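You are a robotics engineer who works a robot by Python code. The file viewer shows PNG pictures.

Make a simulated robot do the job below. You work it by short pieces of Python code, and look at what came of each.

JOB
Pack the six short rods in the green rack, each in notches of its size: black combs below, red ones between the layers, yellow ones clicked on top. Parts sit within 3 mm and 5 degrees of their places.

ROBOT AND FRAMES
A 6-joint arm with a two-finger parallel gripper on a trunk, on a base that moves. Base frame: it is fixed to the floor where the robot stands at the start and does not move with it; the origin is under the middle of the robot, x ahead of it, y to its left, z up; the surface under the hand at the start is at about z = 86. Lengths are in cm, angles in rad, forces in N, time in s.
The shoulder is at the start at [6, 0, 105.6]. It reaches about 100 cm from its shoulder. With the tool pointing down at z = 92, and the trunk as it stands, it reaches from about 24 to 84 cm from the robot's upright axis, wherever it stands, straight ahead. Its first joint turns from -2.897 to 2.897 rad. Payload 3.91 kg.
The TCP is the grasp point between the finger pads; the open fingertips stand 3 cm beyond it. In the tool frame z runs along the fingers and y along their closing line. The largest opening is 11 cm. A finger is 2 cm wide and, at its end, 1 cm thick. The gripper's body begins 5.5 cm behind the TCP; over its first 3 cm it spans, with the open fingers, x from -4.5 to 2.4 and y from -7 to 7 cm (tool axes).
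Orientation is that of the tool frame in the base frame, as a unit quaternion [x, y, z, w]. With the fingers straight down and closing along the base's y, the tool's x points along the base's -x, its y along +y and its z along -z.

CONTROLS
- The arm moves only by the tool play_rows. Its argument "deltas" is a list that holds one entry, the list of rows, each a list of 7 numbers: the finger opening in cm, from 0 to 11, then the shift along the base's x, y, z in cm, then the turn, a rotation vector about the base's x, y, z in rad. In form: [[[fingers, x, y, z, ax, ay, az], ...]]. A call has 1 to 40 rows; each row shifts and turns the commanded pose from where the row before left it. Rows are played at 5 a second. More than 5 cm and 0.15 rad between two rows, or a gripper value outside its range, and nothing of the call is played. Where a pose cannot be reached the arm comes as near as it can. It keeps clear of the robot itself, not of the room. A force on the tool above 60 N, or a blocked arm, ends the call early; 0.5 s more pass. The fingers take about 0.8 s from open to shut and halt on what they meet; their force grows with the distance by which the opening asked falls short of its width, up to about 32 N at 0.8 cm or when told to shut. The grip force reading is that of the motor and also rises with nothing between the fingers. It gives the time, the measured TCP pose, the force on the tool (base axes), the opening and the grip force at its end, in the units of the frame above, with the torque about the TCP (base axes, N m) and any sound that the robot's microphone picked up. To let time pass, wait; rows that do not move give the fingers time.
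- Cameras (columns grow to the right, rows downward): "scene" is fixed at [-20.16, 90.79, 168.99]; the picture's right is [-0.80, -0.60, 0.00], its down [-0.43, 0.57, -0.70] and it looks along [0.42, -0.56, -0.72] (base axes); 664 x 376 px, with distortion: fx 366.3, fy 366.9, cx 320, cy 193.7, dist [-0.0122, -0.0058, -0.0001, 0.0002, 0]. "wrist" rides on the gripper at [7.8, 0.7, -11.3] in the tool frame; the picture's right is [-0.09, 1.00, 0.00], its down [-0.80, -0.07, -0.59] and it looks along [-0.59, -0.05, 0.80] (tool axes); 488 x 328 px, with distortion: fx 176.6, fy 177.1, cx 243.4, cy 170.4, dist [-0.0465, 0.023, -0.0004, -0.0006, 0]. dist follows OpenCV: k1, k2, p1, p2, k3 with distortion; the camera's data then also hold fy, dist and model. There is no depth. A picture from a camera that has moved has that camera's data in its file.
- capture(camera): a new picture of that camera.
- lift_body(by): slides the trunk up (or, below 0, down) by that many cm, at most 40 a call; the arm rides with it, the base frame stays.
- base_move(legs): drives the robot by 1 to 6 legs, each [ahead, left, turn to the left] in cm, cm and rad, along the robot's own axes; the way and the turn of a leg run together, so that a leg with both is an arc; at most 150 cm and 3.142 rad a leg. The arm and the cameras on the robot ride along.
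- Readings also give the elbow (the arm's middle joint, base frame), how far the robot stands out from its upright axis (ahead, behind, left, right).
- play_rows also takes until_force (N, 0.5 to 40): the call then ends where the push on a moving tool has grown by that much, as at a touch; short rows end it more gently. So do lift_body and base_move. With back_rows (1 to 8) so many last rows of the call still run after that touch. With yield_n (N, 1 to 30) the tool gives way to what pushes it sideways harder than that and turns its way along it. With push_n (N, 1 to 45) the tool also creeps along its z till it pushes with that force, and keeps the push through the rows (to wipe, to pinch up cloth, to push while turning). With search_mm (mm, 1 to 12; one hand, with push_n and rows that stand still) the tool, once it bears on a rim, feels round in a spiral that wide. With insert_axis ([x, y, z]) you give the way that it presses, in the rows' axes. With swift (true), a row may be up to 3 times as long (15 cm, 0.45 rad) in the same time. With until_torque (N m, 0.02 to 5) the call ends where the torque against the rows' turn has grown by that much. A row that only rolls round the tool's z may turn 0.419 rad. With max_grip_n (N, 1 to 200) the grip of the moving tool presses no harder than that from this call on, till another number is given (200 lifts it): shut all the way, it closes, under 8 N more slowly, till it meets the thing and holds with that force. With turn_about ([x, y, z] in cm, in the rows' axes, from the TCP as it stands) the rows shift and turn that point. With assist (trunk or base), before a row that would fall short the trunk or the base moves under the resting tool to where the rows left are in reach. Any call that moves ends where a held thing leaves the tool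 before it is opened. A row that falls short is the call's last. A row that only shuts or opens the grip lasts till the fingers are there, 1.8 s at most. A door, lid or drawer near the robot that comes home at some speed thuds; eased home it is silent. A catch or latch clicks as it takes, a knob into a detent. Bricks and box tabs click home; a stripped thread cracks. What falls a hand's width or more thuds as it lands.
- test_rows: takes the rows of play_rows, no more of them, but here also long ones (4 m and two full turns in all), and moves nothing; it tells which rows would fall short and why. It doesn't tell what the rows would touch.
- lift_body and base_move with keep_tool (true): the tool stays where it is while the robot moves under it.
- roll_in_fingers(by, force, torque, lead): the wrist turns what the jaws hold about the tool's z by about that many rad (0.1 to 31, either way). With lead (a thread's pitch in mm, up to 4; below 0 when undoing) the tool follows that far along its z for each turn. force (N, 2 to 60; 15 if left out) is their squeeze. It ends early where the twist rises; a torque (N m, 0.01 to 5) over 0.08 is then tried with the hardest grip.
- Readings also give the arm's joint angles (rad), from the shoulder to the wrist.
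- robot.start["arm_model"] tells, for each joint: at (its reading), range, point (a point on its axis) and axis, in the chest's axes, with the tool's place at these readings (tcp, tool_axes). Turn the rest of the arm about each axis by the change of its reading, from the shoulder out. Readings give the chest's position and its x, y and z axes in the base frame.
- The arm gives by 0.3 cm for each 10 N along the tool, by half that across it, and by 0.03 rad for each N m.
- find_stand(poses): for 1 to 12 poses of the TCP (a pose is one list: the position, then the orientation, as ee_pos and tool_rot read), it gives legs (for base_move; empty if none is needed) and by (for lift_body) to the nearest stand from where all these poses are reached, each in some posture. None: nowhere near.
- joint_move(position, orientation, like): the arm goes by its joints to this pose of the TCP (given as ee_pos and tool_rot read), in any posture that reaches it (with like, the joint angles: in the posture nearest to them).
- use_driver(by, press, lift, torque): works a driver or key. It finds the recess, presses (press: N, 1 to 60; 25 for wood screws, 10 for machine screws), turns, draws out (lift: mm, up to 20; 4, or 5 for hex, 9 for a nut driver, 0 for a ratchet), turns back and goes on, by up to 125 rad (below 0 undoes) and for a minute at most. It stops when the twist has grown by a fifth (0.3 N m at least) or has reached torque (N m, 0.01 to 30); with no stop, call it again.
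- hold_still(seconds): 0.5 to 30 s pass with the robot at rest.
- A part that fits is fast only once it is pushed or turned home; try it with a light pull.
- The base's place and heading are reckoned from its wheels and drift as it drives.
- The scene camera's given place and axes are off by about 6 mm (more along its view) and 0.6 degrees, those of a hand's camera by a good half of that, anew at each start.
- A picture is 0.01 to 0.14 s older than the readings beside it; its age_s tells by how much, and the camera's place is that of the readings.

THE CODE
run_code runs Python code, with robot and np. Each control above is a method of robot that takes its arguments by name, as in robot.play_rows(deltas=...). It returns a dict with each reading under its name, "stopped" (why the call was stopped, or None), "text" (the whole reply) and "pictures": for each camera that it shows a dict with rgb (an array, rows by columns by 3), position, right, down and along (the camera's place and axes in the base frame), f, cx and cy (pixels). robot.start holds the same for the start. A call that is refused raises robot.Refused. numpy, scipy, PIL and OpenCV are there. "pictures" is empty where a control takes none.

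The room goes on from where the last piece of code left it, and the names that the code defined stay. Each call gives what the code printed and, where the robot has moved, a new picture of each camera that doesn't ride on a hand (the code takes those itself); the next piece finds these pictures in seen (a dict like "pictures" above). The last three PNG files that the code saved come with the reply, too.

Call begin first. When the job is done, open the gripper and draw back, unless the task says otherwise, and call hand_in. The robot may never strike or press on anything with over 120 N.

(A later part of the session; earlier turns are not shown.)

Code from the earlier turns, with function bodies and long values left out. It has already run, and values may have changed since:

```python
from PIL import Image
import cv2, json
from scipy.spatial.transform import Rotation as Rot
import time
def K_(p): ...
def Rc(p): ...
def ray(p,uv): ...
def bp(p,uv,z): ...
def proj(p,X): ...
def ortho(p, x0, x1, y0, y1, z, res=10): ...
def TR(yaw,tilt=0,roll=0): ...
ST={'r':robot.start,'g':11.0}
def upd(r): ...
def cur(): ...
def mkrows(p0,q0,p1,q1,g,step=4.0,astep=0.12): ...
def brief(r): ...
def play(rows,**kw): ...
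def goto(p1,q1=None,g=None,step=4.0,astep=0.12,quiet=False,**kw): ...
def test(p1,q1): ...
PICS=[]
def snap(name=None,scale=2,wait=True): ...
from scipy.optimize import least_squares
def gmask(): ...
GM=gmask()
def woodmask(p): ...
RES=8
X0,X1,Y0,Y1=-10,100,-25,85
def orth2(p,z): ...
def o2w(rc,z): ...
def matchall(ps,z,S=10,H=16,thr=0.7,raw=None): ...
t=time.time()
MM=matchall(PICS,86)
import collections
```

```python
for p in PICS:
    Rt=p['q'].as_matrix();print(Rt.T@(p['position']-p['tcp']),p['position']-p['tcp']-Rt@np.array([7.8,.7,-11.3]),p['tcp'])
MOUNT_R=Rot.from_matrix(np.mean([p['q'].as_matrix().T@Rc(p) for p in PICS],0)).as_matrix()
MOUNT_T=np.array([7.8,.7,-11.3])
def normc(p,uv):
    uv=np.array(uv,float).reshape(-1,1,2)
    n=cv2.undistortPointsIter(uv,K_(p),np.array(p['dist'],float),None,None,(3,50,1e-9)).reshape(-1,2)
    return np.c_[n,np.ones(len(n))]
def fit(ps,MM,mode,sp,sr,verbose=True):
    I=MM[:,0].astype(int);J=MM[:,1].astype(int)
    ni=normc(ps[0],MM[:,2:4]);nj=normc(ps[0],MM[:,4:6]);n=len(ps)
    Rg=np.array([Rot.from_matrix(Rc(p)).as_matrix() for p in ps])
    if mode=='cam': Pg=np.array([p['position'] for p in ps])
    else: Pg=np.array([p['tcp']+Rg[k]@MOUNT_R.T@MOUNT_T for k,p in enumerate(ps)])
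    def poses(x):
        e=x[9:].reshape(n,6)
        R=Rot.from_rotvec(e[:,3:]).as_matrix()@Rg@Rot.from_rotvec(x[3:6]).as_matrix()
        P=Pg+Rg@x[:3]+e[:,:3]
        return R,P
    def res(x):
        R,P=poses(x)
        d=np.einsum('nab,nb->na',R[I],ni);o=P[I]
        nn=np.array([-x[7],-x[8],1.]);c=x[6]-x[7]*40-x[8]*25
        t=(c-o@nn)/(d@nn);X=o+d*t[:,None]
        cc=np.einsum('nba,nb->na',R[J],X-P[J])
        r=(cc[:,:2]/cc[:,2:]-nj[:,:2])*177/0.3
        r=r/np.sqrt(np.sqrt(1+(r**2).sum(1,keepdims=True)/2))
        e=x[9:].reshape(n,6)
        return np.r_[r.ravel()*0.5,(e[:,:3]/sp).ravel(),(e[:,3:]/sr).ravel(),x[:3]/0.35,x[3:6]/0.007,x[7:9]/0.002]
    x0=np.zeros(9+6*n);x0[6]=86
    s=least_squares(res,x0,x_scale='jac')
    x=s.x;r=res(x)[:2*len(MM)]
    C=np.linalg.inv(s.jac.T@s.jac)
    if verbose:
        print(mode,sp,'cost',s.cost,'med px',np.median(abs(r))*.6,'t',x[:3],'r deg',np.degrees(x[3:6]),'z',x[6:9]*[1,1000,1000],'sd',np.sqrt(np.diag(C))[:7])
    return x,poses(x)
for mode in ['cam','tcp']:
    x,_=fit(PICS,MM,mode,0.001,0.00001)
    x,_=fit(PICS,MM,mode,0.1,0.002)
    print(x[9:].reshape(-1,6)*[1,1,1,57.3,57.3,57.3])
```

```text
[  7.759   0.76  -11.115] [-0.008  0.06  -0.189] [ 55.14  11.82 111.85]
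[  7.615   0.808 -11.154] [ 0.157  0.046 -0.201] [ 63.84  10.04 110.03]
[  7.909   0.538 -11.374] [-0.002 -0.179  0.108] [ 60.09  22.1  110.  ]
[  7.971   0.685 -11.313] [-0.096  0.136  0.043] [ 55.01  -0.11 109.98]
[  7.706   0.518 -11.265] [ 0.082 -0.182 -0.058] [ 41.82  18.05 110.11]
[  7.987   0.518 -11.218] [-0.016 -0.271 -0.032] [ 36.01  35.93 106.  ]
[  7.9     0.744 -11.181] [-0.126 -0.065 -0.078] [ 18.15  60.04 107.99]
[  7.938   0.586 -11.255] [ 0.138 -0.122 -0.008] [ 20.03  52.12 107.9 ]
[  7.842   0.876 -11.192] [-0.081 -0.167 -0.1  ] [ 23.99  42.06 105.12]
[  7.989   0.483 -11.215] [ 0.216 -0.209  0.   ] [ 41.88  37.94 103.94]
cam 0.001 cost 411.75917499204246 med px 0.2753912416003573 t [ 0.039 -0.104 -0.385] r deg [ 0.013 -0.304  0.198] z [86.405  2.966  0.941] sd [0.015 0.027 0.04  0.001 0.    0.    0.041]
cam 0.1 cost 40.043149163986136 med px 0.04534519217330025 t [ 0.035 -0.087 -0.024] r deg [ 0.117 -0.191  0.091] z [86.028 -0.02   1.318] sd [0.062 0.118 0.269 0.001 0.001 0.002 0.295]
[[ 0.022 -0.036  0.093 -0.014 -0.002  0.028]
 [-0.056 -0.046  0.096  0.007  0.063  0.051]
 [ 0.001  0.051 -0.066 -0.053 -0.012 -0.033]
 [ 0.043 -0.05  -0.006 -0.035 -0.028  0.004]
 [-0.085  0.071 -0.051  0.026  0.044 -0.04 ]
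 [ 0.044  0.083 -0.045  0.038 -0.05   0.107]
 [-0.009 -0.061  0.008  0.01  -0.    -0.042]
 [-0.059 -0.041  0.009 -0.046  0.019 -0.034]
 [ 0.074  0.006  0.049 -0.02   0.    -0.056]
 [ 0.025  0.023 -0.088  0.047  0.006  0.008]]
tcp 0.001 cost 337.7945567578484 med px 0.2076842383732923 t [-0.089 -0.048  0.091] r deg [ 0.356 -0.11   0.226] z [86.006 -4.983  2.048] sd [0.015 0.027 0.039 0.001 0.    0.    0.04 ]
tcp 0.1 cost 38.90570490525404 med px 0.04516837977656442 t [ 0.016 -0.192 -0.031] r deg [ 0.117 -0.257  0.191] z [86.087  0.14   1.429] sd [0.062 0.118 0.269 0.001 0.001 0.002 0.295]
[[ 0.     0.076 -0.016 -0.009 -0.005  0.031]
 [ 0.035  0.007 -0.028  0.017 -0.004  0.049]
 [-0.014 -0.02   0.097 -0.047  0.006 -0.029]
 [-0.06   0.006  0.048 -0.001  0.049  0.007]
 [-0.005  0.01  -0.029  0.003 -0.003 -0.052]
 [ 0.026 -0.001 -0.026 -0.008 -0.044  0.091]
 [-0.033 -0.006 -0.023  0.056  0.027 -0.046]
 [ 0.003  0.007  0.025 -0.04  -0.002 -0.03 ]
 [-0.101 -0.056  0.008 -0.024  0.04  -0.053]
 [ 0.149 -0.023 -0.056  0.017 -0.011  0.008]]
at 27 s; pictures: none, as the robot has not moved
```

```python
def fit(ps,MM,sp=0.06,sr=0.001,verbose=True,zprior=None):
    I=MM[:,0].astype(int);J=MM[:,1].astype(int)
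    ni=normc(ps[0],MM[:,2:4]);nj=normc(ps[0],MM[:,4:6]);n=len(ps)
    for p in ps:
        if 'Rg' not in p:
            p['Rg']=Rot.from_matrix(Rc(p)).as_matrix()
            p['Pg']=0.5*(p['position']+p['tcp']+p['Rg']@MOUNT_R.T@MOUNT_T);p['Pc']=p['position'].copy()
    Rg=np.array([p['Rg'] for p in ps]);Pg=np.array([p['Pg'] for p in ps])
    def poses(x):
        e=x[9:].reshape(n,6)
        R=Rot.from_rotvec(e[:,3:]).as_matrix()@Rg@Rot.from_rotvec(x[3:6]).as_matrix()
        P=Pg+Rg@x[:3]+e[:,:3]
        return R,P
    def res(x):
        R,P=poses(x)
        d=np.einsum('nab,nb->na',R[I],ni);o=P[I]
        t=(x[6]-o[:,2])/d[:,2];X=o+d*t[:,None]
        cc=np.einsum('nba,nb->na',R[J],X-P[J])
        r=(cc[:,:2]/cc[:,2:]-nj[:,:2])*177/0.15
        r=r/np.sqrt(np.sqrt(1+(r**2).sum(1,keepdims=True)/2))
        e=x[9:].reshape(n,6)
        return np.r_[r.ravel()*0.5,(e[:,:3]/sp).ravel(),(e[:,3:]/sr).ravel(),x[:3]/0.3,x[3:6]/0.007,x[7:9]/0.002,(x[6]-86)/(zprior or 0.5)]
    x0=np.zeros(9+6*n);x0[6]=86
    s=least_squares(res,x0,x_scale='jac')
    x=s.x;r=res(x)[:2*len(MM)]
    C=np.linalg.inv(s.jac.T@s.jac)
    if verbose:
        print('cost',s.cost,'med px',np.median(abs(r))*.3,'t',x[:3],'r deg',np.degrees(x[3:6]),'z',x[6],'sd',np.sqrt(np.diag(C))[:7]*[1,1,1,57,57,57,1])
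        print('rms e',np.sqrt((x[9:].reshape(-1,6)**2).mean(0))*[1,1,1,57.3,57.3,57.3])
    return x,poses(x)
def setpose(p,R,P):
    p['position']=np.array(P);p['right'],p['down'],p['along']=R.T
x,(Rs,Ps)=fit(PICS,MM)
for p,R,P in zip(PICS,Rs,Ps): setpose(p,R,P)
CAL=x[:7].copy()
def tri(obs):
    A=np.zeros((3,3));b=np.zeros(3)
    for p,uv in obs:
        d=ray(p,uv)[0];d/=np.linalg.norm(d);M=np.eye(3)-np.outer(d,d);A+=M;b+=M@p['position']
    X=np.linalg.solve(A,b)
    return X,np.array([np.linalg.norm(proj(p,X)[0]-uv) for p,uv in obs])
def T2(*obs): return tri([(PICS[i],(np.array([u,v])-0.5)/2) for i,u,v in obs])
print('pin near-right',T2((0,477,156),(1,382,48),(2,409,37),(3,452,10),(4,415,348),(5,23,159)))
print('pin near-left',T2((0,680,249),(1,646,32),(2,575,238),(5,219,398),(9,234,112)))
print('pin far-right',T2((0,411,341),(1,404,288),(2,264,210),(3,592,234)))
print('pin far-left',T2((2,425,371),(3,851,47),(5,66,460)))
print('red2 near',T2((0,375,161),(1,310,143),(2,323,22),(3,404,171)))
print('red2 far',T2((0,287,298),(1,288,323),(2,163,122),(3,474,339)))
print('red1 far',T2((0,421,63),(1,310,25),(3,342,60),(4,372,240),(5,125,21)))
print('red1 near',T2((4,490,73),(5,373,0)))
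print('y1 16',T2((0,682,114),(2,637,136),(5,375,290),(6,82,282),(9,455,194)))
print('y1 26',T2((2,839,35),(4,757,125),(5,563,274),(6,242,269),(7,347,105),(8,408,160),(9,610,330)))
print('y2 26',T2((4,598,148),(5,435,171),(6,109,175),(9,598,157)))
print('y2 16',T2((5,643,187),(6,291,189),(7,460,116),(8,500,241),(9,721,322)))
print('b1 a',T2((4,583,42),(5,483,69),(6,127,87),(8,623,46),(9,698,130)))
print('b1 b',T2((5,718,45),(6,321,69),(7,584,87),(8,606,288),(9,842,276)))
print('b2 near',T2((1,735,290),(9,72,241)))
print('b2 far',bp(PICS[3],[943/2,197/2],89))
print('wall',T2((0,524,92),(2,485,7),(5,154,154)), T2((0,690,176),(2,614,175),(4,609,351)))
print('wall far',T2((1,433,346),(2,255,269),(0,413,383)), T2((1,601,340),(2,379,388),(3,816,151)))
print('plate corner',T2((0,461,180),(1,401,132),(2,411,100),(3,465,98)))
```

```text
cost 111.67478190118739 med px 0.045051068607344015 t [ 0.025 -0.148  0.004] r deg [ 0.141 -0.245  0.15 ] z 86.04338716805844 sd [0.036 0.077 0.18  0.033 0.036 0.071 0.194]
rms e [0.037 0.029 0.036 0.035 0.023 0.044]
pin near-right (array([47.178, 11.49 , 97.49 ]), array([0.42 , 0.449, 0.636, 0.167, 0.23 , 1.389]))
pin near-left (array([54.741, 25.998, 97.5  ]), array([0.244, 0.6  , 0.431, 0.155, 0.448]))
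pin far-right (array([60.497,  4.493, 97.364]), array([0.421, 0.433, 0.253, 0.212]))
pin far-left (array([68.02 , 19.079, 97.482]), array([0.236, 0.631, 0.342]))
red2 near (array([45.886,  2.054, 90.292]), array([0.141, 0.112, 0.281, 0.31 ]))
red2 far (array([57.443, -9.581, 90.394]), array([0.308, 0.213, 0.454, 0.03 ]))
red1 far (array([39.203,  7.25 , 90.371]), array([0.302, 0.125, 0.344, 0.185, 0.309]))
red1 near (array([27.725, 18.946, 90.299]), array([0.594, 0.773]))
y1 16 (array([44.374, 29.371, 88.625]), array([0.214, 0.213, 0.121, 0.14 , 0.13 ]))
y1 26 (array([32.795, 41.005, 88.648]), array([0.233, 0.106, 0.095, 0.436, 0.326, 0.464, 0.214]))
y2 26 (array([33.372, 27.755, 88.661]), array([0.336, 0.259, 0.111, 0.453]))
y2 16 (array([23.75 , 41.057, 88.668]), array([0.221, 0.274, 0.249, 0.177, 0.249]))
b1 a (array([25.832, 26.437, 88.655]), array([0.159, 0.178, 0.342, 0.675, 0.567]))
b1 b (array([14.342, 38.198, 88.612]), array([0.234, 0.5  , 0.133, 0.131, 0.367]))
b2 near (array([76.441, 29.911, 88.666]), array([0.066, 0.082]))
b2 far [[89.008 19.625 89.   ]]
wall (array([43.235, 15.08 , 95.493]), array([0.147, 0.155, 0.071])) (array([49.599, 27.324, 95.248]), array([0.445, 0.447, 0.263]))
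wall far (array([65.6  ,  3.284, 95.226]), array([0.611, 0.64 , 0.697])) (array([71.983, 15.586, 95.331]), array([0.132, 0.208, 0.23 ]))
plate corner (array([48.005,  9.167, 86.962]), array([0.368, 0.669, 0.332, 0.517]))
at 27 s; pictures: none, as the robot has not moved
```

```python
def calib(p):
    Rg=Rot.from_matrix(Rc(p)).as_matrix()
    p['Rg']=Rg;p['Pg']=0.5*(p['position']+p['tcp']+Rg@MOUNT_R.T@MOUNT_T);p['Pc']=p['position'].copy()
    setpose(p,Rg@Rot.from_rotvec(CAL[3:6]).as_matrix(),p['Pg']+Rg@CAL[:3])
_snap=snap
def snap(name=None,scale=2,wait=True):
    p=_snap(name,scale,wait);calib(p);return p
def plane(p,O,a,b,ar,br,res=40):
    A,B=np.meshgrid(np.arange(ar[0],ar[1],1/res),np.arange(br[1],br[0],-1/res))
    P=np.array(O)+A.reshape(-1,1)*np.array(a)+B.reshape(-1,1)*np.array(b)
    uv=proj(p,P).astype(np.float32)
    return cv2.remap(p['rgb'],uv[:,0].reshape(A.shape),uv[:,1].reshape(A.shape),cv2.INTER_CUBIC)
def unit(v): v=np.array(v,float);return v/np.linalg.norm(v)
def side(p,h1,h2,half=0.9,res=45,gam=1.0,zr=(85,92)):
    h1=np.array([h1[0],h1[1],0.]);h2=np.array([h2[0],h2[1],0.]);a=unit(h2-h1);n=np.array([-a[1],a[0],0]);c=(h1+h2)/2
    if n@(p['position']-c)<0:n=-n
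    im=plane(p,c+n*half,a,[0,0,1],(-11,11),zr,res)
    im=(255*(im/255.)**gam).astype(np.uint8)
    for k in range(-10,11): cv2.line(im,(int((k+11)*res),0),(int((k+11)*res),8),(0,0,255),1)
    for k in range(86,zr[1]): cv2.line(im,(0,int((zr[1]-k)*res)),(12,int((zr[1]-k)*res)),(0,0,255),1)
    return im
PARTS={'r2':[(45.886,2.054),(57.443,-9.581)],'r1':[(39.203,7.25),(27.725,18.946)],'y1':[(44.374,29.371),(32.795,41.005)],'y2':[(23.75,41.057),(33.372,27.755)],'b1':[(25.832,26.437),(14.342,38.198)],'b2':[(76.441,29.911),(89.1,19.6)]}
goto([42,20,112],TR(45,0))
test([52,-3.5,101],TR(45,-20));goto([52,-3.5,110],TR(45,-20));goto([52,-3.5,99],TR(45,-20));p=snap('a.png')
i1=side(p,*PARTS['r2'])
Image.fromarray(np.vstack([i1,side(PICS[2],*PARTS['r2']),side(PICS[3],*PARTS['b2'],gam=0.5)])).save('b.png')
```

```text
t 29.6 pos [ 42.    19.91 111.97] ypr [44.773 -0.168 -0.193] F [0.0, -0.4, -0.5] T [0.01, 0.02, 0.01] w 11.01 gf 0.0 stop None {}
every row is in reach
t 32.2 pos [ 52.06  -3.44 110.  ] ypr [ 45.184 -19.542  -0.402] F [0.0, -0.4, 0.5] T [0.02, -0.01, 0.02] w 11.01 gf 0.0 stop None {}
t 33.3 pos [51.93 -3.5  99.02] ypr [ 44.87  -20.13    0.164] F [-0.1, 0.2, 0.6] T [0.01, 0.01, 0.0] w 11.01 gf 0.1 stop None {}
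at 34 s; pictures: scene, a.png, b.png
```

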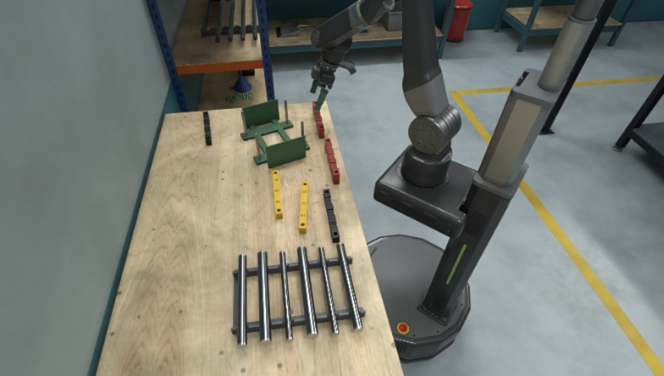

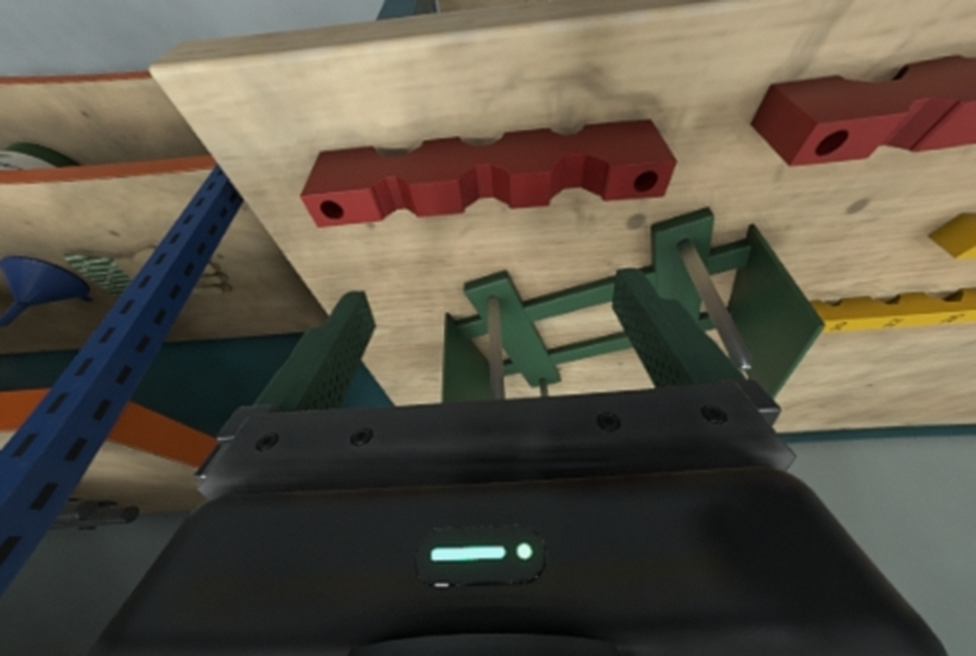

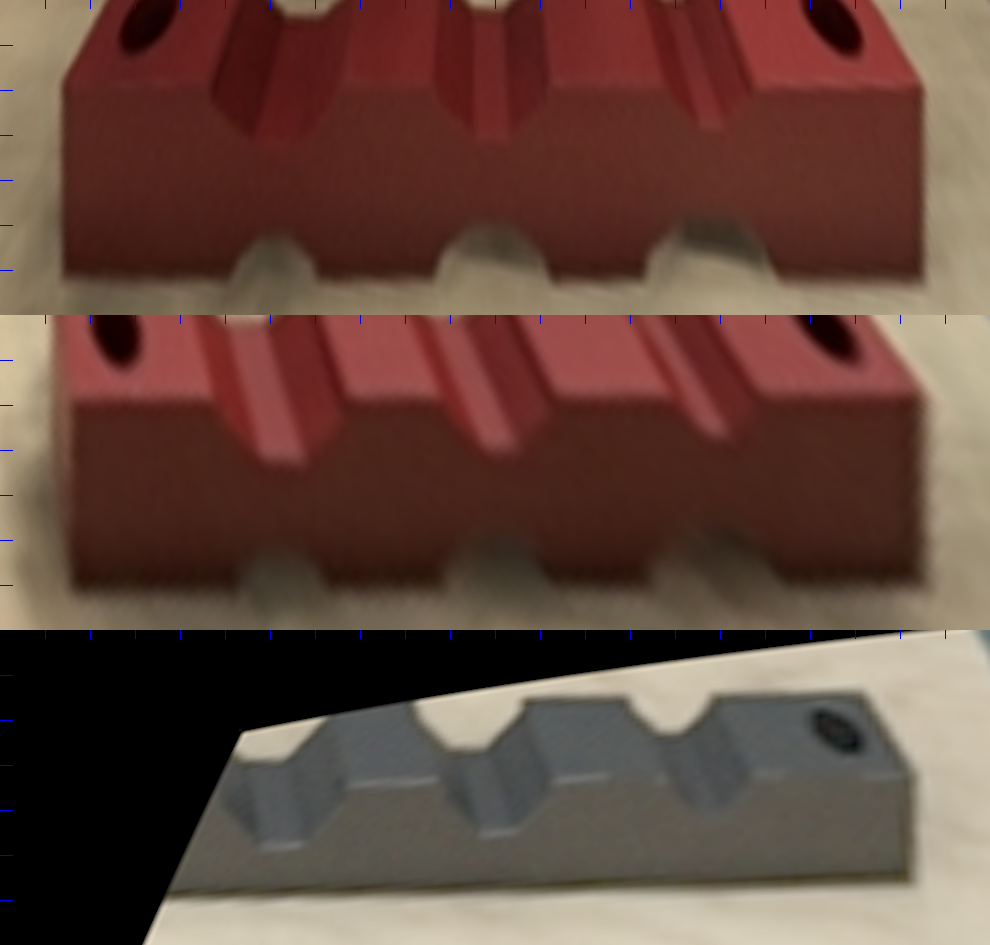

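```python
goto([52,-3.5,106],TR(45,-20));
test([34.5,14.5,100],TR(45,-15));goto([34.5,14.5,108],TR(45,-15));goto([34.5,14.5,100],TR(45,-15));p=snap('a.png')
i1=side(p,*PARTS['r1'],half=1.0)
goto([34.5,14.5,104],TR(45,-15));
test([22,35,99],TR(45,-15));goto([22,35,104],TR(45,-15));goto([22,35,98],TR(45,-15));p=snap('b.png')
i2=side(p,*PARTS['b1'],half=1.0,gam=.5,zr=(85,90))
goto([32,38,98],TR(45,-25));p=snap()
i3=side(p,*PARTS['y2'],half=1.0,zr=(85,90));i4=side(p,*PARTS['y1'],half=1.0,zr=(85,90))
Image.fromarray(np.vstack([i1,i2,i3,i4])).save('c.png')
```

```text
t 34.6 pos [ 52.13  -3.45 105.99] ypr [ 44.87  -20.13    0.164] F [0.3, 0.6, 0.4] T [0.0, 0.03, 0.0] w 11.01 gf 0.0 stop None {}
every row is in reach
t 37.1 pos [ 34.55  14.43 107.99] ypr [ 45.157 -15.283  -0.38 ] F [0.8, -0.2, 0.2] T [0.0, -0.01, 0.01] w 11.01 gf 0.0 stop None {}
t 38.0 pos [34.34 14.49 99.96] ypr [ 44.766 -14.662   0.301] F [-0.3, -0.8, 0.7] T [0.01, 0.04, 0.03] w 11.01 gf 0.2 stop None {}
t 39.2 pos [ 34.64  14.51 104.19] ypr [ 44.771 -14.767   0.256] F [0.4, -0.3, -0.3] T [0.02, 0.0, -0.01] w 11.01 gf 0.0 stop None {}
every row is in reach
t 41.1 pos [ 21.85  35.02 103.86] ypr [ 45.508 -15.217  -0.276] F [-0.4, 0.3, -0.3] T [-0.02, 0.03, 0.01] w 11.01 gf 0.0 stop None {}
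t 42.0 pos [21.92 35.05 97.9 ] ypr [ 45.091 -15.208  -0.22 ] F [0.5, 0.0, 0.9] T [-0.01, -0.03, 0.04] w 11.01 gf 0.0 stop None {}
t 44.2 pos [31.92 38.12 98.04] ypr [ 45.029 -24.904   0.056] F [0.5, 0.5, 0.1] T [0.03, -0.01, -0.03] w 11.01 gf 0.0 stop None {}
at 45 s; pictures: scene, a.png, b.png, c.png
```

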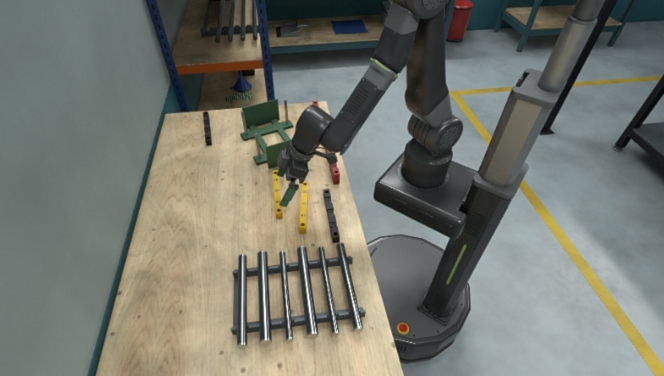

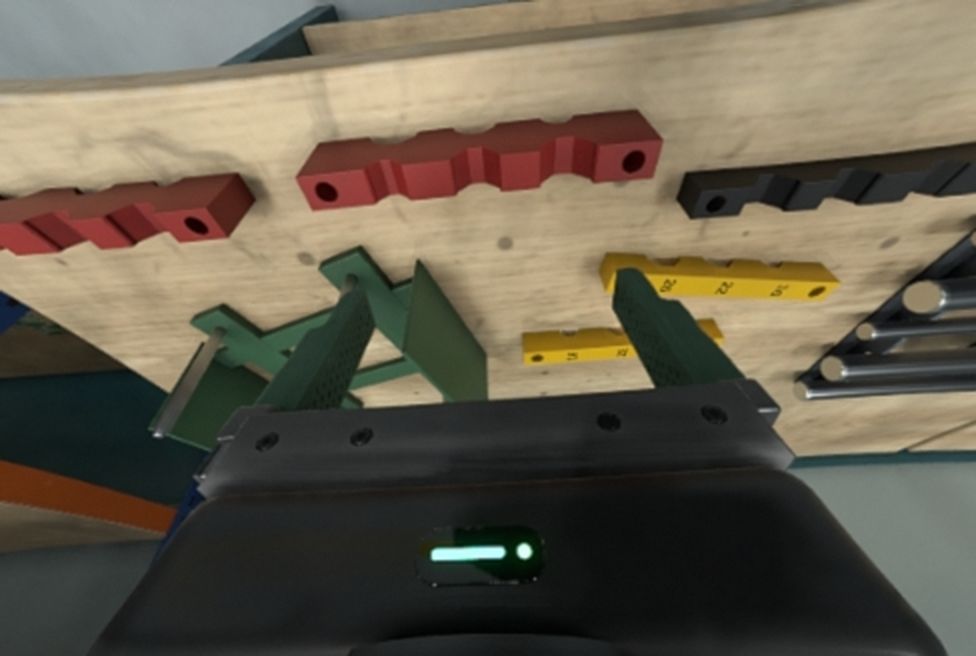

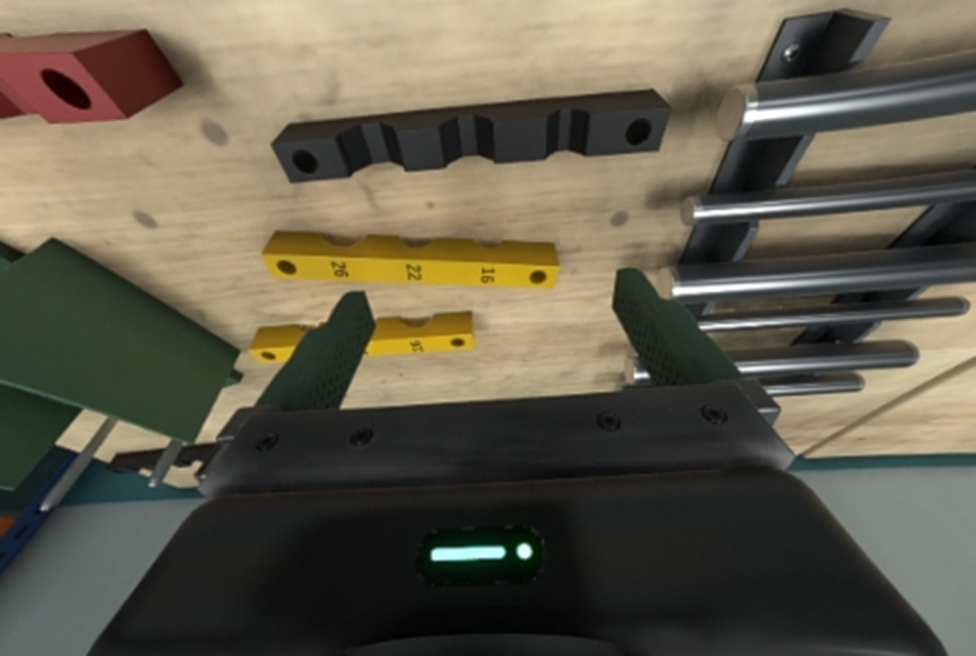

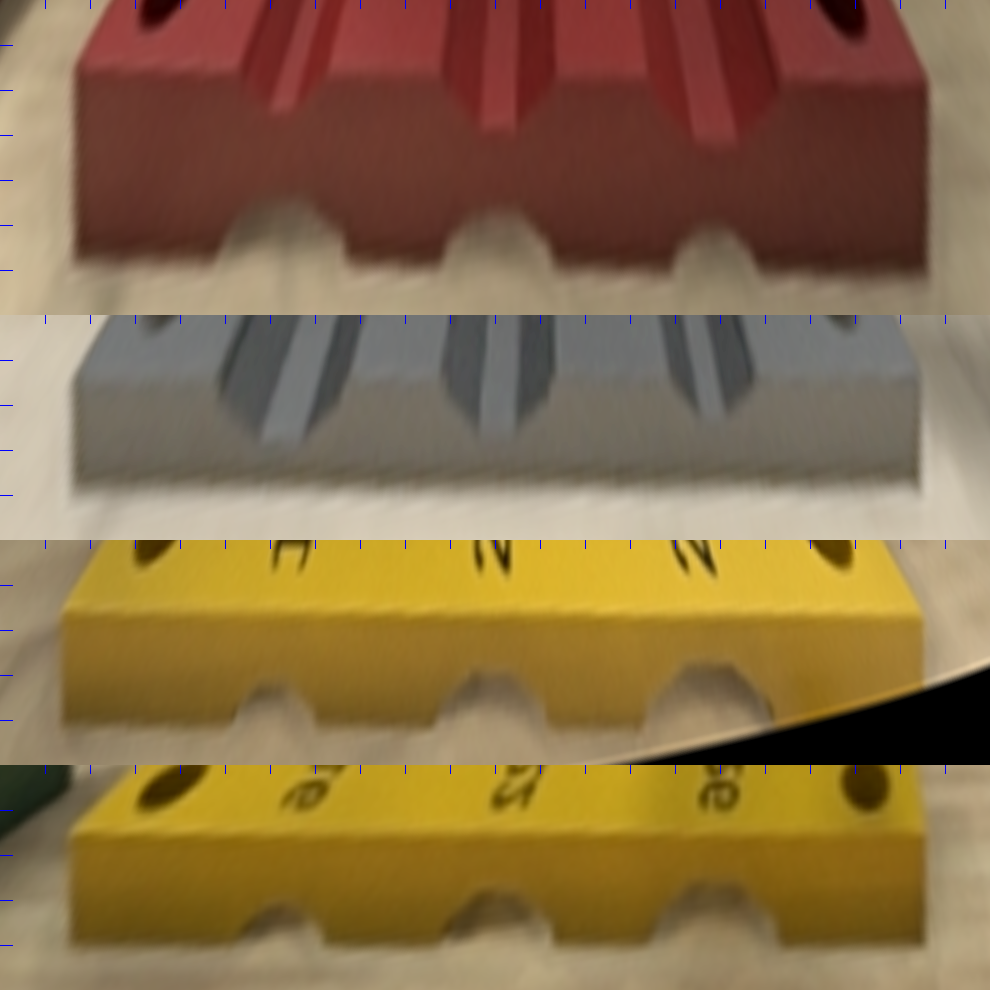

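```python
goto([36,36,112],TR(62,0))
poses={'b2':([82.7,24.8,89.8],TR(140.8)),'b2up':([82.7,24.8,100],TR(140.8)),'b1':([20,32.3,89.8],TR(-45.7)),'r1':([33.5,13.1,90.5],TR(-45.5)),'r2':([51.7,-3.8,90.5],TR(-45)),'rod':([22,67,91],TR(-45)),'rack':([64,12,104],TR(62.6))}
for k,(P,q) in poses.items():
    print(k);test(P,q)
print(robot.find_stand(poses=[list(map(float,P))+list(map(float,q.as_quat())) for P,q in poses.values()])['text'])
```

```text
t 46.2 pos [ 36.13  35.78 112.1 ] ypr [62.006 -0.157  0.039] F [-0.4, 0.2, 0.4] T [0.01, -0.02, -0.02] w 11.01 gf 0.1 stop None {}
b2
would fall short: row 1 (row 1: joint 3 at its end (1 is at the shoulder); short by 2.0 cm and 0.052 rad; no clear posture reaches the last pose from here; it does with the base 10.0 cm ahead and 0.0 to the left; it does with the tool turned by [0.401, -0.332, 0.0] rad about the base axes; with assist the robot looks for a place from which the rows are in reach)
b2up
would fall short: row 1 (row 1: joint 3 at its end (1 is at the shoulder); short by 3.6 cm and 0.105 rad; no clear posture reaches the last pose from here; it does with the base 10.0 cm ahead and 0.0 to the left; it does with the tool turned by [0.401, -0.332, 0.0] rad about the base axes; with assist the robot looks for a place from which the rows are in reach)
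b1
every row is in reach
r1
every row is in reach
r2
every row is in reach
rod
every row is in reach
rack
every row is in reach
legs: None
by: None
at 46 s; pictures: scene
```

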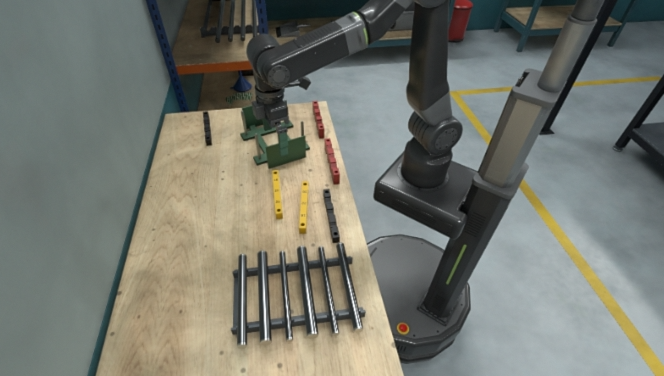

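```python
goto([42,12,116],TR(20,0))
r=upd(robot.base_move(legs=[[9,-10,0],[0,0,0.785]]));print(r['text'])
for k,(P,q) in poses.items():
    print(k);test(P,q)
```

```text
t 48.2 pos [ 42.14  11.98 115.89] ypr [20.149  0.     0.   ] F [-0.7, -1.3, 0.4] T [-0.03, 0.0, 0.02] w 11.01 gf 0.1 stop None {}
time: 51.4
ee_pos: [30.07, 28.31, 116.03]
tool_rot: [-0.54, 0.842, -0.001, 0.0]
force: [0.3, 0.2, 0.4]
ft_torque: [0.03, -0.02, 0.04]
grip_width: 11.01
grasp_force: 0.0
joint angles: [-0.492, 0.19, 0.0, 1.587, -0.002, 1.367, 0.141]
elbow: [14.04, -2.45, 148.89]
trunk travel left (down, up): [-47.1, 6.9]
robot x, y, heading: [8.76, -9.53, 0.787]
stands out: [46.9, 28.0, 28.0, 28.0]
chest position: [8.9, -9.77, 105.61]
chest axes: [[0.7053, 0.7089, -0.0003], [-0.7089, 0.7053, -0.0005], [-0.0001, 0.0006, 1.0]]
b2
every row is in reach
b2up
every row is in reach
b1
every row is in reach
r1
every row is in reach
r2
every row is in reach
rod
every row is in reach
rack
every row is in reach
at 51 s; pictures: scene
```

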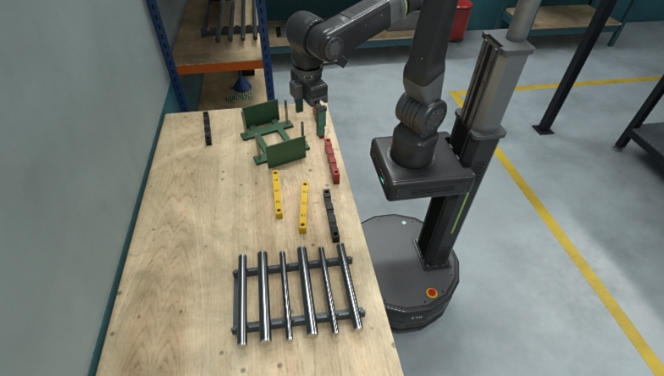

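```python
OLD=PICS;PICS=[]
views=[([36,38,106],TR(45,10)),([22,58,106],TR(50,15)),([20,50,106],TR(130,10)),([34,46,104],TR(100,25)),([42,36,104],TR(170,5)),([56,32,108],TR(120,10)),([72,30,108],TR(140,0)),([74,28,108],TR(62,10)),([65,19,108],TR(62,10)),([52,24,108],TR(62,10)),([56,6,108],TR(20,10)),([66,10,108],TR(-28,15)),([56,-2,108],TR(-45,5)),([52,12,108],TR(-110,5)),([40,18,108],TR(-45,15)),([36,36,106],TR(-45,15)),([24,54,106],TR(-30,15))]
for P,q in views:
    p0,q0=cur()
    t=robot.test_rows(deltas=[[[11.]+[float(x) for x in list(np.array(P)-p0)+list((q*q0.inv()).as_rotvec())]]])
    if 'every row' not in t['text']: print(P,t['text']);continue
    r=goto(P,q,quiet=True)
    if r['stopped']: break
    snap()
def sheet(ps,name,n=3):
    ims=[p['rgb'][:230] for p in ps]
    while len(ims)%n: ims.append(ims[0]*0)
    Image.fromarray(np.vstack([np.hstack(ims[i:i+n]) for i in range(0,len(ims),n)])).save(name)
sheet(PICS,'a.png')
```

```text
at 97 s; pictures: scene, a.png
```

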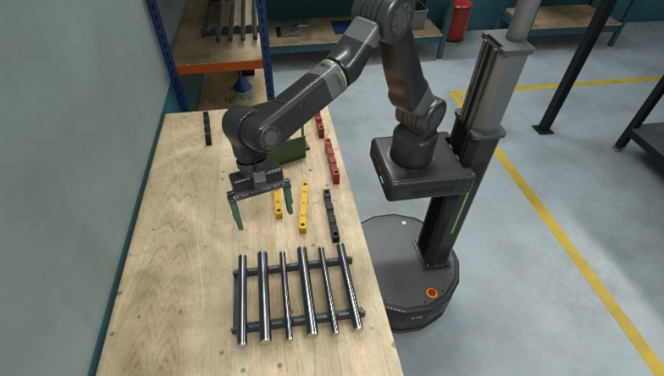

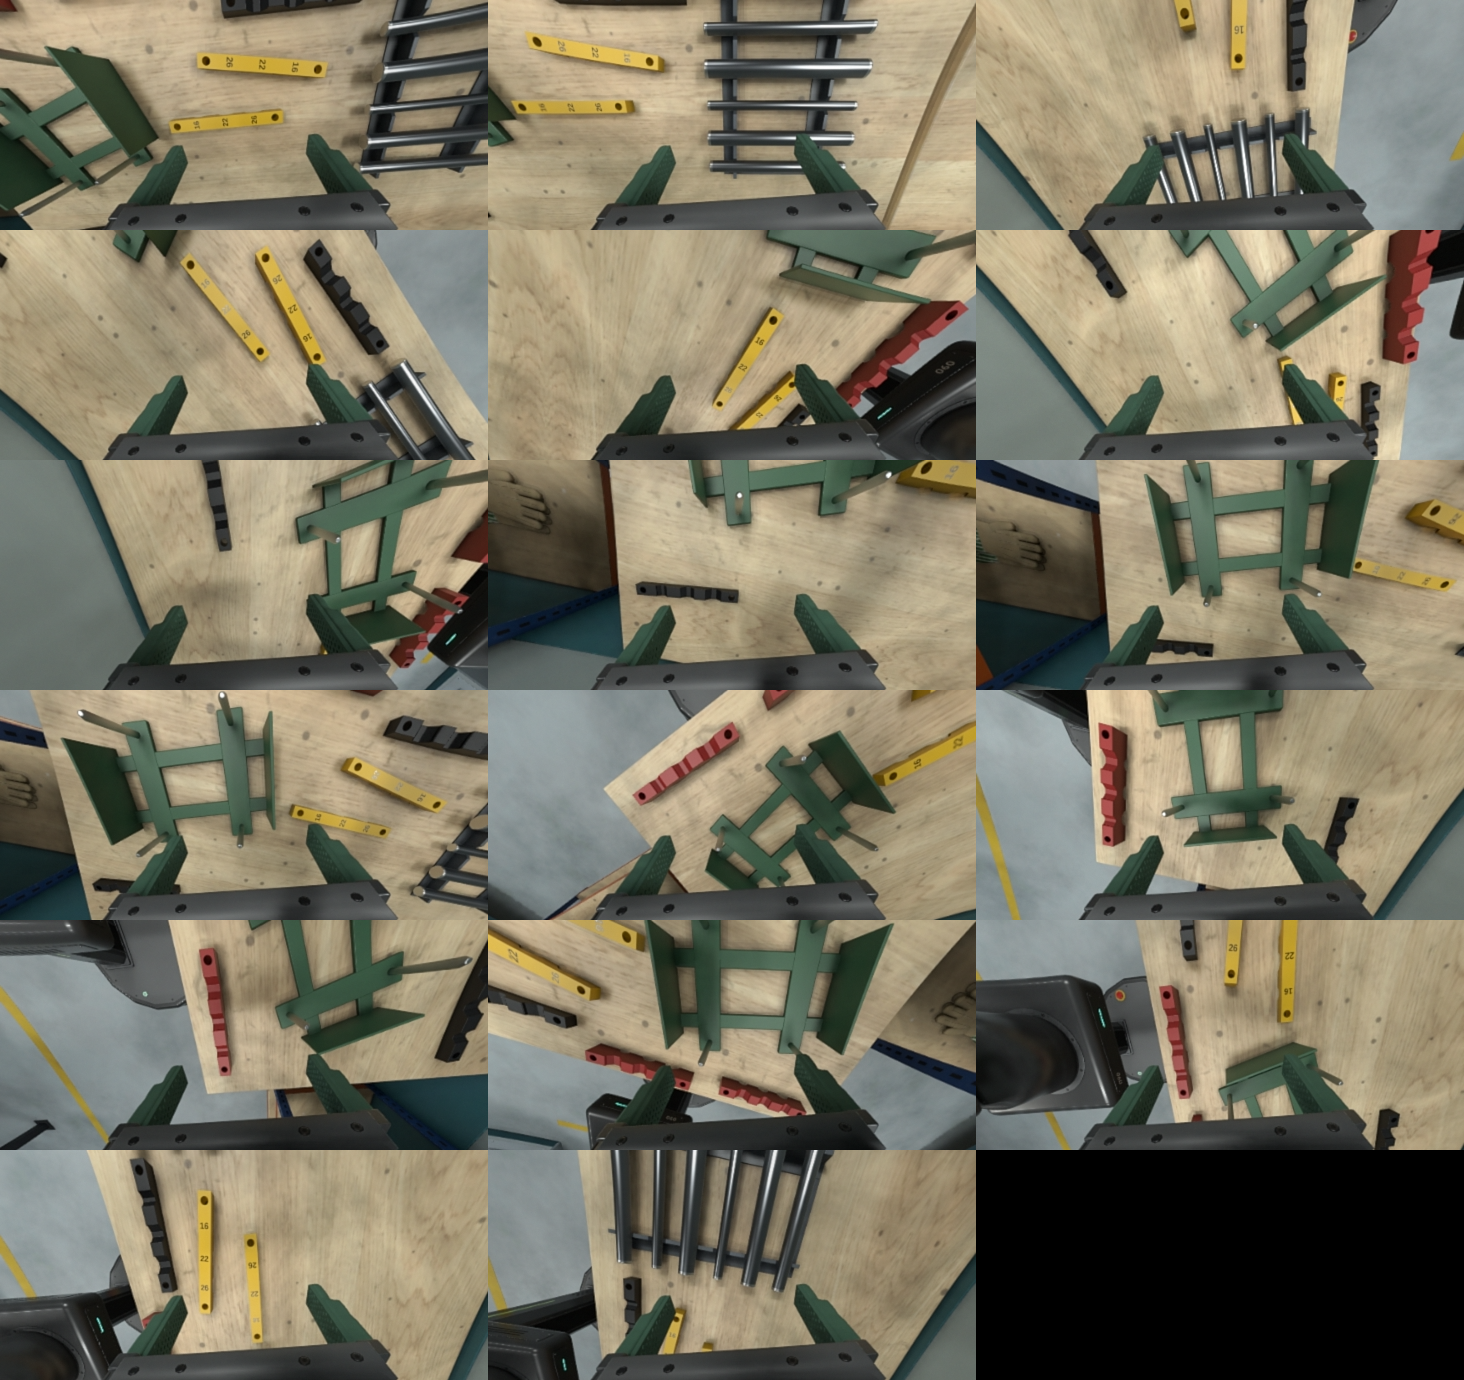

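```python
t=time.time();MM=matchall(PICS,86,S=7);print(len(MM),time.time()-t)
print(np.bincount(MM[:,0].astype(int)))
x,(Rs,Ps)=fit(PICS,MM)
print(x[9:].reshape(-1,6)*[1,1,1,57.3,57.3,57.3])
for p,R,P in zip(PICS,Rs,Ps): setpose(p,R,P)
CAL=x[:7].copy();ZB=x[6]
for p in PICS:
    Rt=p['Rg']@MOUNT_R.T
    print(p['Pc']-p['Pg']-(p['position']-p['Rg']@CAL[:3]-p['Pg']), p['tcp']+Rt@MOUNT_T-(p['position']-p['Rg']@CAL[:3]))
print(time.time()-t)
```

```text
4380 8.096141338348389
[213 232 199 448 333 408 337 477 243 223 184 257  56  74 352 259  85]
cost 424.8000914663434 med px 0.05307207464569328 t [-0.017 -0.172  0.104] r deg [ 0.14  -0.246  0.187] z 85.93624965723215 sd [0.017 0.064 0.13  0.018 0.022 0.037 0.142]
rms e [0.031 0.038 0.041 0.038 0.054 0.041]
[[ 0.014  0.053  0.008  0.018 -0.052  0.01 ]
 [-0.023 -0.039  0.031 -0.074  0.089  0.034]
 [ 0.05  -0.004  0.042 -0.011  0.011 -0.012]
 [ 0.013  0.033  0.067 -0.028  0.003 -0.052]
 [-0.009 -0.011  0.02  -0.041 -0.061  0.01 ]
 [-0.052 -0.088 -0.076 -0.01  -0.089 -0.059]
 [ 0.024  0.005 -0.005 -0.008 -0.005  0.017]
 [-0.006  0.042 -0.014  0.076 -0.1    0.017]
 [-0.024  0.065  0.034  0.015 -0.083  0.057]
 [ 0.073 -0.048 -0.085 -0.033  0.009  0.012]
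 [ 0.032  0.024 -0.041 -0.003 -0.003 -0.051]
 [ 0.001 -0.012  0.058  0.073 -0.043 -0.038]
 [ 0.002 -0.014 -0.002 -0.028  0.017  0.005]
 [-0.008 -0.035  0.003 -0.029  0.014  0.041]
 [-0.024  0.002  0.006 -0.008 -0.071  0.019]
 [-0.041  0.017 -0.024  0.034 -0.047  0.056]
 [-0.022  0.012 -0.022 -0.01   0.034 -0.089]]
[ 0.012 -0.194 -0.053] [-0.041  0.089  0.036]
[ 0.104 -0.003 -0.026] [-0.058  0.08  -0.035]
[-0.122 -0.065 -0.072] [ 0.022  0.072 -0.011]
[ 0.075 -0.121 -0.096] [-0.102  0.056 -0.039]
[ 0.08   0.002 -0.14 ] [-0.062  0.021  0.1  ]
[-0.001 -0.02   0.054] [0.104 0.197 0.099]
[ 0.091 -0.164  0.001] [-0.139  0.154  0.008]
[ 0.104 -0.068 -0.033] [-0.092 -0.015  0.061]
[ 0.042 -0.203 -0.053] [ 0.006  0.073 -0.015]
[ 0.026 -0.011  0.061] [-0.172  0.107  0.109]
[ 0.054 -0.087  0.001] [-0.119  0.04   0.081]
[-0.037 -0.026 -0.115] [0.035 0.051 0.   ]
[-0.002 -0.002 -0.028] [-0.003  0.03   0.032]
[ 0.064 -0.001 -0.031] [-0.048  0.071  0.025]
[ 0.076 -0.066 -0.058] [-0.027  0.063  0.045]
[-0.005 -0.152 -0.055] [0.087 0.118 0.103]
[ 0.105 -0.14   0.024] [-0.06   0.116  0.019]
10.755231857299805
at 97 s; pictures: none, as the robot has not moved
```

```python
def buildmap(ps):
    A=0;W=0;C=0;CW=0
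    xs=np.arange(X1,X0,-1/RES);ys=np.arange(Y1,Y0,-1/RES);X,Y=np.meshgrid(xs,ys,indexing='ij')
    for p in ps:
        G,M=orth2(p,ZB)
        d2=(X-p['position'][0])**2+(Y-p['position'][1])**2+(ZB-p['position'][2])**2
        w=cv2.GaussianBlur(cv2.erode(M,np.ones((5,5),np.uint8)).astype(np.float32),(0,0),2)*M*(1000/d2)**3
        A=A+G*w;W=W+w
    return (A/(W+1e-6)).astype(np.float32),(W>0.02).astype(np.uint8)
MAP,MAPM=buildmap(PICS)
Image.fromarray(np.clip(128+MAP*8,0,255).astype(np.uint8)).save('a.png')
def localize(p,H=14,S=6,verbose=True,iters=2):
    R_0=Rc(p).copy();P_0=p['position'].copy()
    for it in range(iters):
        G,M=orth2(p,ZB)
        E=cv2.erode(M*MAPM,np.ones((2*H+1,2*H+1),np.uint8))
        pts=cv2.goodFeaturesToTrack(MAP,400,0.003,8,mask=E,blockSize=13)
        XW=[];UV=[]
        if pts is None: print('no pts');return None
        for (c,r_) in pts[:,0].astype(int):
            if min(r_,c)<H+S or max(r_,c)>MAP.shape[0]-H-S-2: continue
            m=cv2.matchTemplate(G[r_-H-S:r_+H+S+1,c-H-S:c+H+S+1],MAP[r_-H:r_+H+1,c-H:c+H+1],cv2.TM_CCOEFF_NORMED)
            a,b=np.unravel_index(m.argmax(),m.shape)
            if m[a,b]<0.65 or min(a,b)==0 or max(a,b)==2*S: continue
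            g=np.array([m[a+1,b]-m[a-1,b],m[a,b+1]-m[a,b-1]])/2
            Hh=np.array([[m[a+1,b]-2*m[a,b]+m[a-1,b],(m[a+1,b+1]-m[a+1,b-1]-m[a-1,b+1]+m[a-1,b-1])/4],[0,m[a,b+1]-2*m[a,b]+m[a,b-1]]]);Hh[1,0]=Hh[0,1]
            if np.linalg.eigvalsh(-Hh)[0]<0.012: continue
            d=-np.linalg.solve(Hh,g)
            if abs(d).max()>1: continue
            XW.append(o2w([r_,c],ZB)[0]);UV.append(proj(p,o2w([r_+a-S+d[0],c+b-S+d[1]],ZB))[0])
        if len(XW)<6: print('few matches',len(XW));return None
        XW=np.array(XW);nn=normc(p,UV)
        def res(e):
            R=Rot.from_rotvec(e[3:]).as_matrix()@R_0;cc=(XW-P_0-e[:3])@R
            r=(cc[:,:2]/cc[:,2:]-nn[:,:2])*177/0.2
            r=r/np.sqrt(np.sqrt(1+(r**2).sum(1,keepdims=True)/2))
            return np.r_[r.ravel()*0.7,e[:3]/0.08,e[3:]/0.0012]
        s=least_squares(res,np.zeros(6),x_scale='jac');e=s.x
        setpose(p,Rot.from_rotvec(e[3:]).as_matrix()@R_0,P_0+e[:3])
    sd=np.sqrt(np.diag(np.linalg.inv(s.jac.T@s.jac)))
    if verbose: print('loc n',len(XW),'d',e[:3],np.degrees(e[3:]),'sd',sd[:3],'med px %.2f'%(np.median(abs(s.fun[:-6]))*.2/.7))
    return e
def toolpose(p):
    Rg=Rc(p)@Rot.from_rotvec(CAL[3:6]).as_matrix().T
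    Rt=Rg@MOUNT_R.T
    return p['position']-Rg@CAL[:3]-Rt@MOUNT_T,Rot.from_matrix(Rt)
def visible(p,X,m=6):
    c=(np.array(X)-p['position'])@Rc(p)
    if c[2]<3 or np.hypot(*c[:2])/c[2]>1.6: return False
    u,v=proj(p,X)[0]
    return m<u<488-m and m<v<328-m and GM[int(v)-4:int(v)+5,int(u)-4:int(u)+5].all()
def holeuv(p,X,rad=0.85,dbg=None):
    X=np.array(X,float)
    for it in range(3):
        im=plane(p,X,[1,0,0],[0,1,0],(-1.2,1.2001),(-1.2001,1.2),40).astype(float).max(2)
        a=np.arange(im.shape[1])/40-1.2;b=1.2-np.arange(im.shape[0])/40;A,B=np.meshgrid(a,b);rr=np.hypot(A,B)
        lo=np.percentile(im[rr<rad],15);hi=np.median(im[(rr>0.65)&(rr<0.85)])
        m=((im<(lo+hi)/2)&(rr<rad))
        if m.sum()<50: return None
        X=X+[A[m].mean(),B[m].mean(),0]
    return proj(p,X)[0],2*np.sqrt(m.sum()/np.pi)/40,hi/max(lo,1),X
def trihole(X,ps):
    X=np.array(X,float)
    for it in range(3):
        obs=[];ds=[]
        for p in ps:
            if not visible(p,X) or np.linalg.norm(X-p['position'])>42: continue
            h=holeuv(p,X)
            if h is None or h[2]<1.5 or not 0.8<h[1]<1.35: continue
            obs.append((p,h[0]));ds.append(h[1])
        if len(obs)<2: return X,None,None
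        X2,e=tri(obs)
        while e.max()>0.6 and len(obs)>2:
            obs.pop(e.argmax());X2,e=tri(obs)
        X=X2
    return X,e,np.median(ds)
ZT={'r':90.25,'b':88.55,'y':88.55}
H={}
for k,hs in PARTS.items():
    H[k]=[]
    for h in hs:
        X,e,d=trihole([h[0],h[1],ZT[k[0]]],PICS);H[k].append(X);print(k,h,X,e,d)
    print('   len',np.linalg.norm(H[k][0]-H[k][1]))
```

```text
r2 (45.886, 2.054) [45.775  2.27  90.325] [0.088 0.179 0.005 0.084] 1.1015016119672252
r2 (57.443, -9.581) [57.305 -9.356 90.3  ] [0.148 0.028 0.094] 1.0867058837338939
   len 16.37398166058712
r1 (39.203, 7.25) [39.026  7.365 90.314] [0.053 0.021] 1.1032783130353059
r1 (27.725, 18.946) [27.481 18.958 90.379] [0.025 0.026] 1.0895830980195682
   len 16.36054136206984
y1 (44.374, 29.371) [44.129 29.506 88.509] [0.042 0.042 0.032 0.205 0.084 0.026 0.061 0.076 0.088] 1.1271370160849319
y1 (32.795, 41.005) [32.519 41.069 88.505] [0.087 0.018 0.09  0.026 0.098 0.092 0.029] 1.1145422068420034
   len 16.385093532752386
y2 (23.75, 41.057) [23.481 41.094 88.508] [0.11  0.07  0.137 0.073] 1.1304862687997628
y2 (33.372, 27.755) [33.111 27.838 88.502] [0.118 0.045 0.158 0.073 0.054 0.161 0.057] 1.1195289977703462
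   len 16.385596477109466
b1 (25.832, 26.437) [25.597 26.511 88.526] [0.073 0.119 0.083 0.077] 1.1401143357132821
b1 (14.342, 38.198) [14.086 38.178 88.476] [0.177 0.054 0.072 0.054] 1.1355845010869157
   len 16.389948042381857
b2 (76.441, 29.911) [76.299 30.248 88.295] [0.508 0.411 0.216] 1.0467878688188343
b2 (89.1, 19.6) [89.1  19.6  88.55] None None
   len 16.652906053898917
at 97 s; pictures: a.png
```

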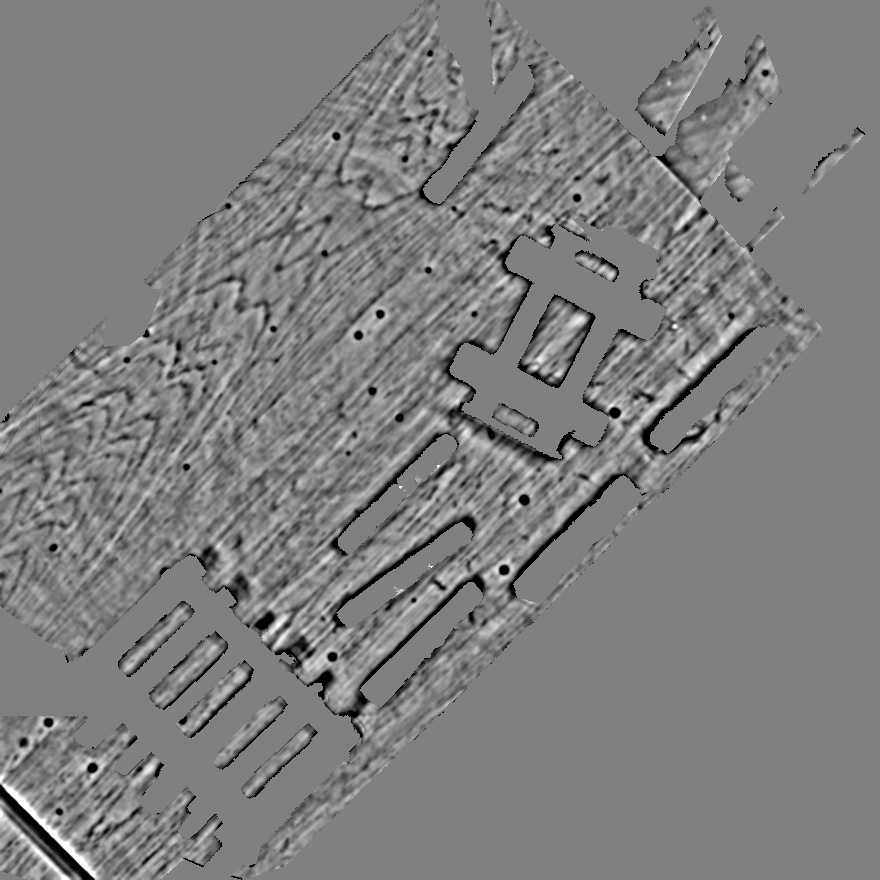

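```python
PIN=np.array([[47.0,11.63,97.4],[54.55,26.2,97.4],[60.3,4.72,97.4],[67.85,19.3,97.4]])
def crop(p,X,h=12,s=6,mark=True):
    u,v=proj(p,X)[0]
    M=np.array([[1/s,0,u-h+0.5/s],[0,1/s,v-h+0.5/s]])
    im=cv2.warpAffine(p['rgb'],M,(2*h*s,2*h*s),flags=cv2.INTER_CUBIC|cv2.WARP_INVERSE_MAP)
    if mark: cv2.circle(im,(h*s,h*s),1,(255,0,0),-1)
    return im
def tipuv(p,X):
    u,v=proj(p,X)[0];s=6;h=4
    im=crop(p,X,h,s,False)[...,2].astype(float)
    im=cv2.GaussianBlur(im,(0,0),2)
    a,b=np.unravel_index(im.argmax(),im.shape)
    A,B=np.mgrid[:im.shape[0],:im.shape[1]]
    w=np.clip(im-0.8*im.max(),0,None)*(np.hypot(A-a,B-b)<3*s)
    return np.array([u-h+((B*w).sum()/w.sum()+.5)/s,v-h+((A*w).sum()/w.sum()+.5)/s]),im.max()
rows=[]
for k in range(4):
    ps=[p for p in PICS if visible(p,PIN[k]) and np.linalg.norm(PIN[k]-p['position'])<36]
    obs=[(p,tipuv(p,PIN[k])[0]) for p in ps if tipuv(p,PIN[k])[1]>170]
    X,e=tri(obs)
    while e.max()>0.4 and len(obs)>3:
        obs.pop(e.argmax());X,e=tri(obs)
    print(k,X,e);PIN[k]=X
    ims=[crop(p,X) for p in ps][:9]
    ims+= [ims[0]*0]*(9-len(ims));rows.append(np.hstack(ims))
Image.fromarray(np.vstack(rows)).save('a.png')
RC=PIN.mean(0);U=unit(PIN[1]-PIN[0]+PIN[3]-PIN[2]);V=unit(PIN[2]-PIN[0]+PIN[3]-PIN[1])
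print(RC,np.degrees(np.arctan2(U[1],U[0])),np.degrees(np.arctan2(V[1],V[0])),[np.linalg.norm(PIN[a]-PIN[b]) for a,b in[(0,1),(2,3),(0,2),(1,3)]])
```

```text
0 [ 50.5     4.247 121.139] [0.]
1 [54.483 26.13  97.578] [0.439 0.772 0.286]
2 [60.272  4.706 97.403] [0.046 0.023]
3 [67.794 19.223 97.389] [0.67  0.686 0.132]
[ 58.263  13.577 103.377] 72.46022378462777 -15.608500207753043 [np.float64(32.40162847277309), np.float64(16.350204395736803), np.float64(25.673489243424), np.float64(14.997906881623386)]
at 97 s; pictures: a.png
```

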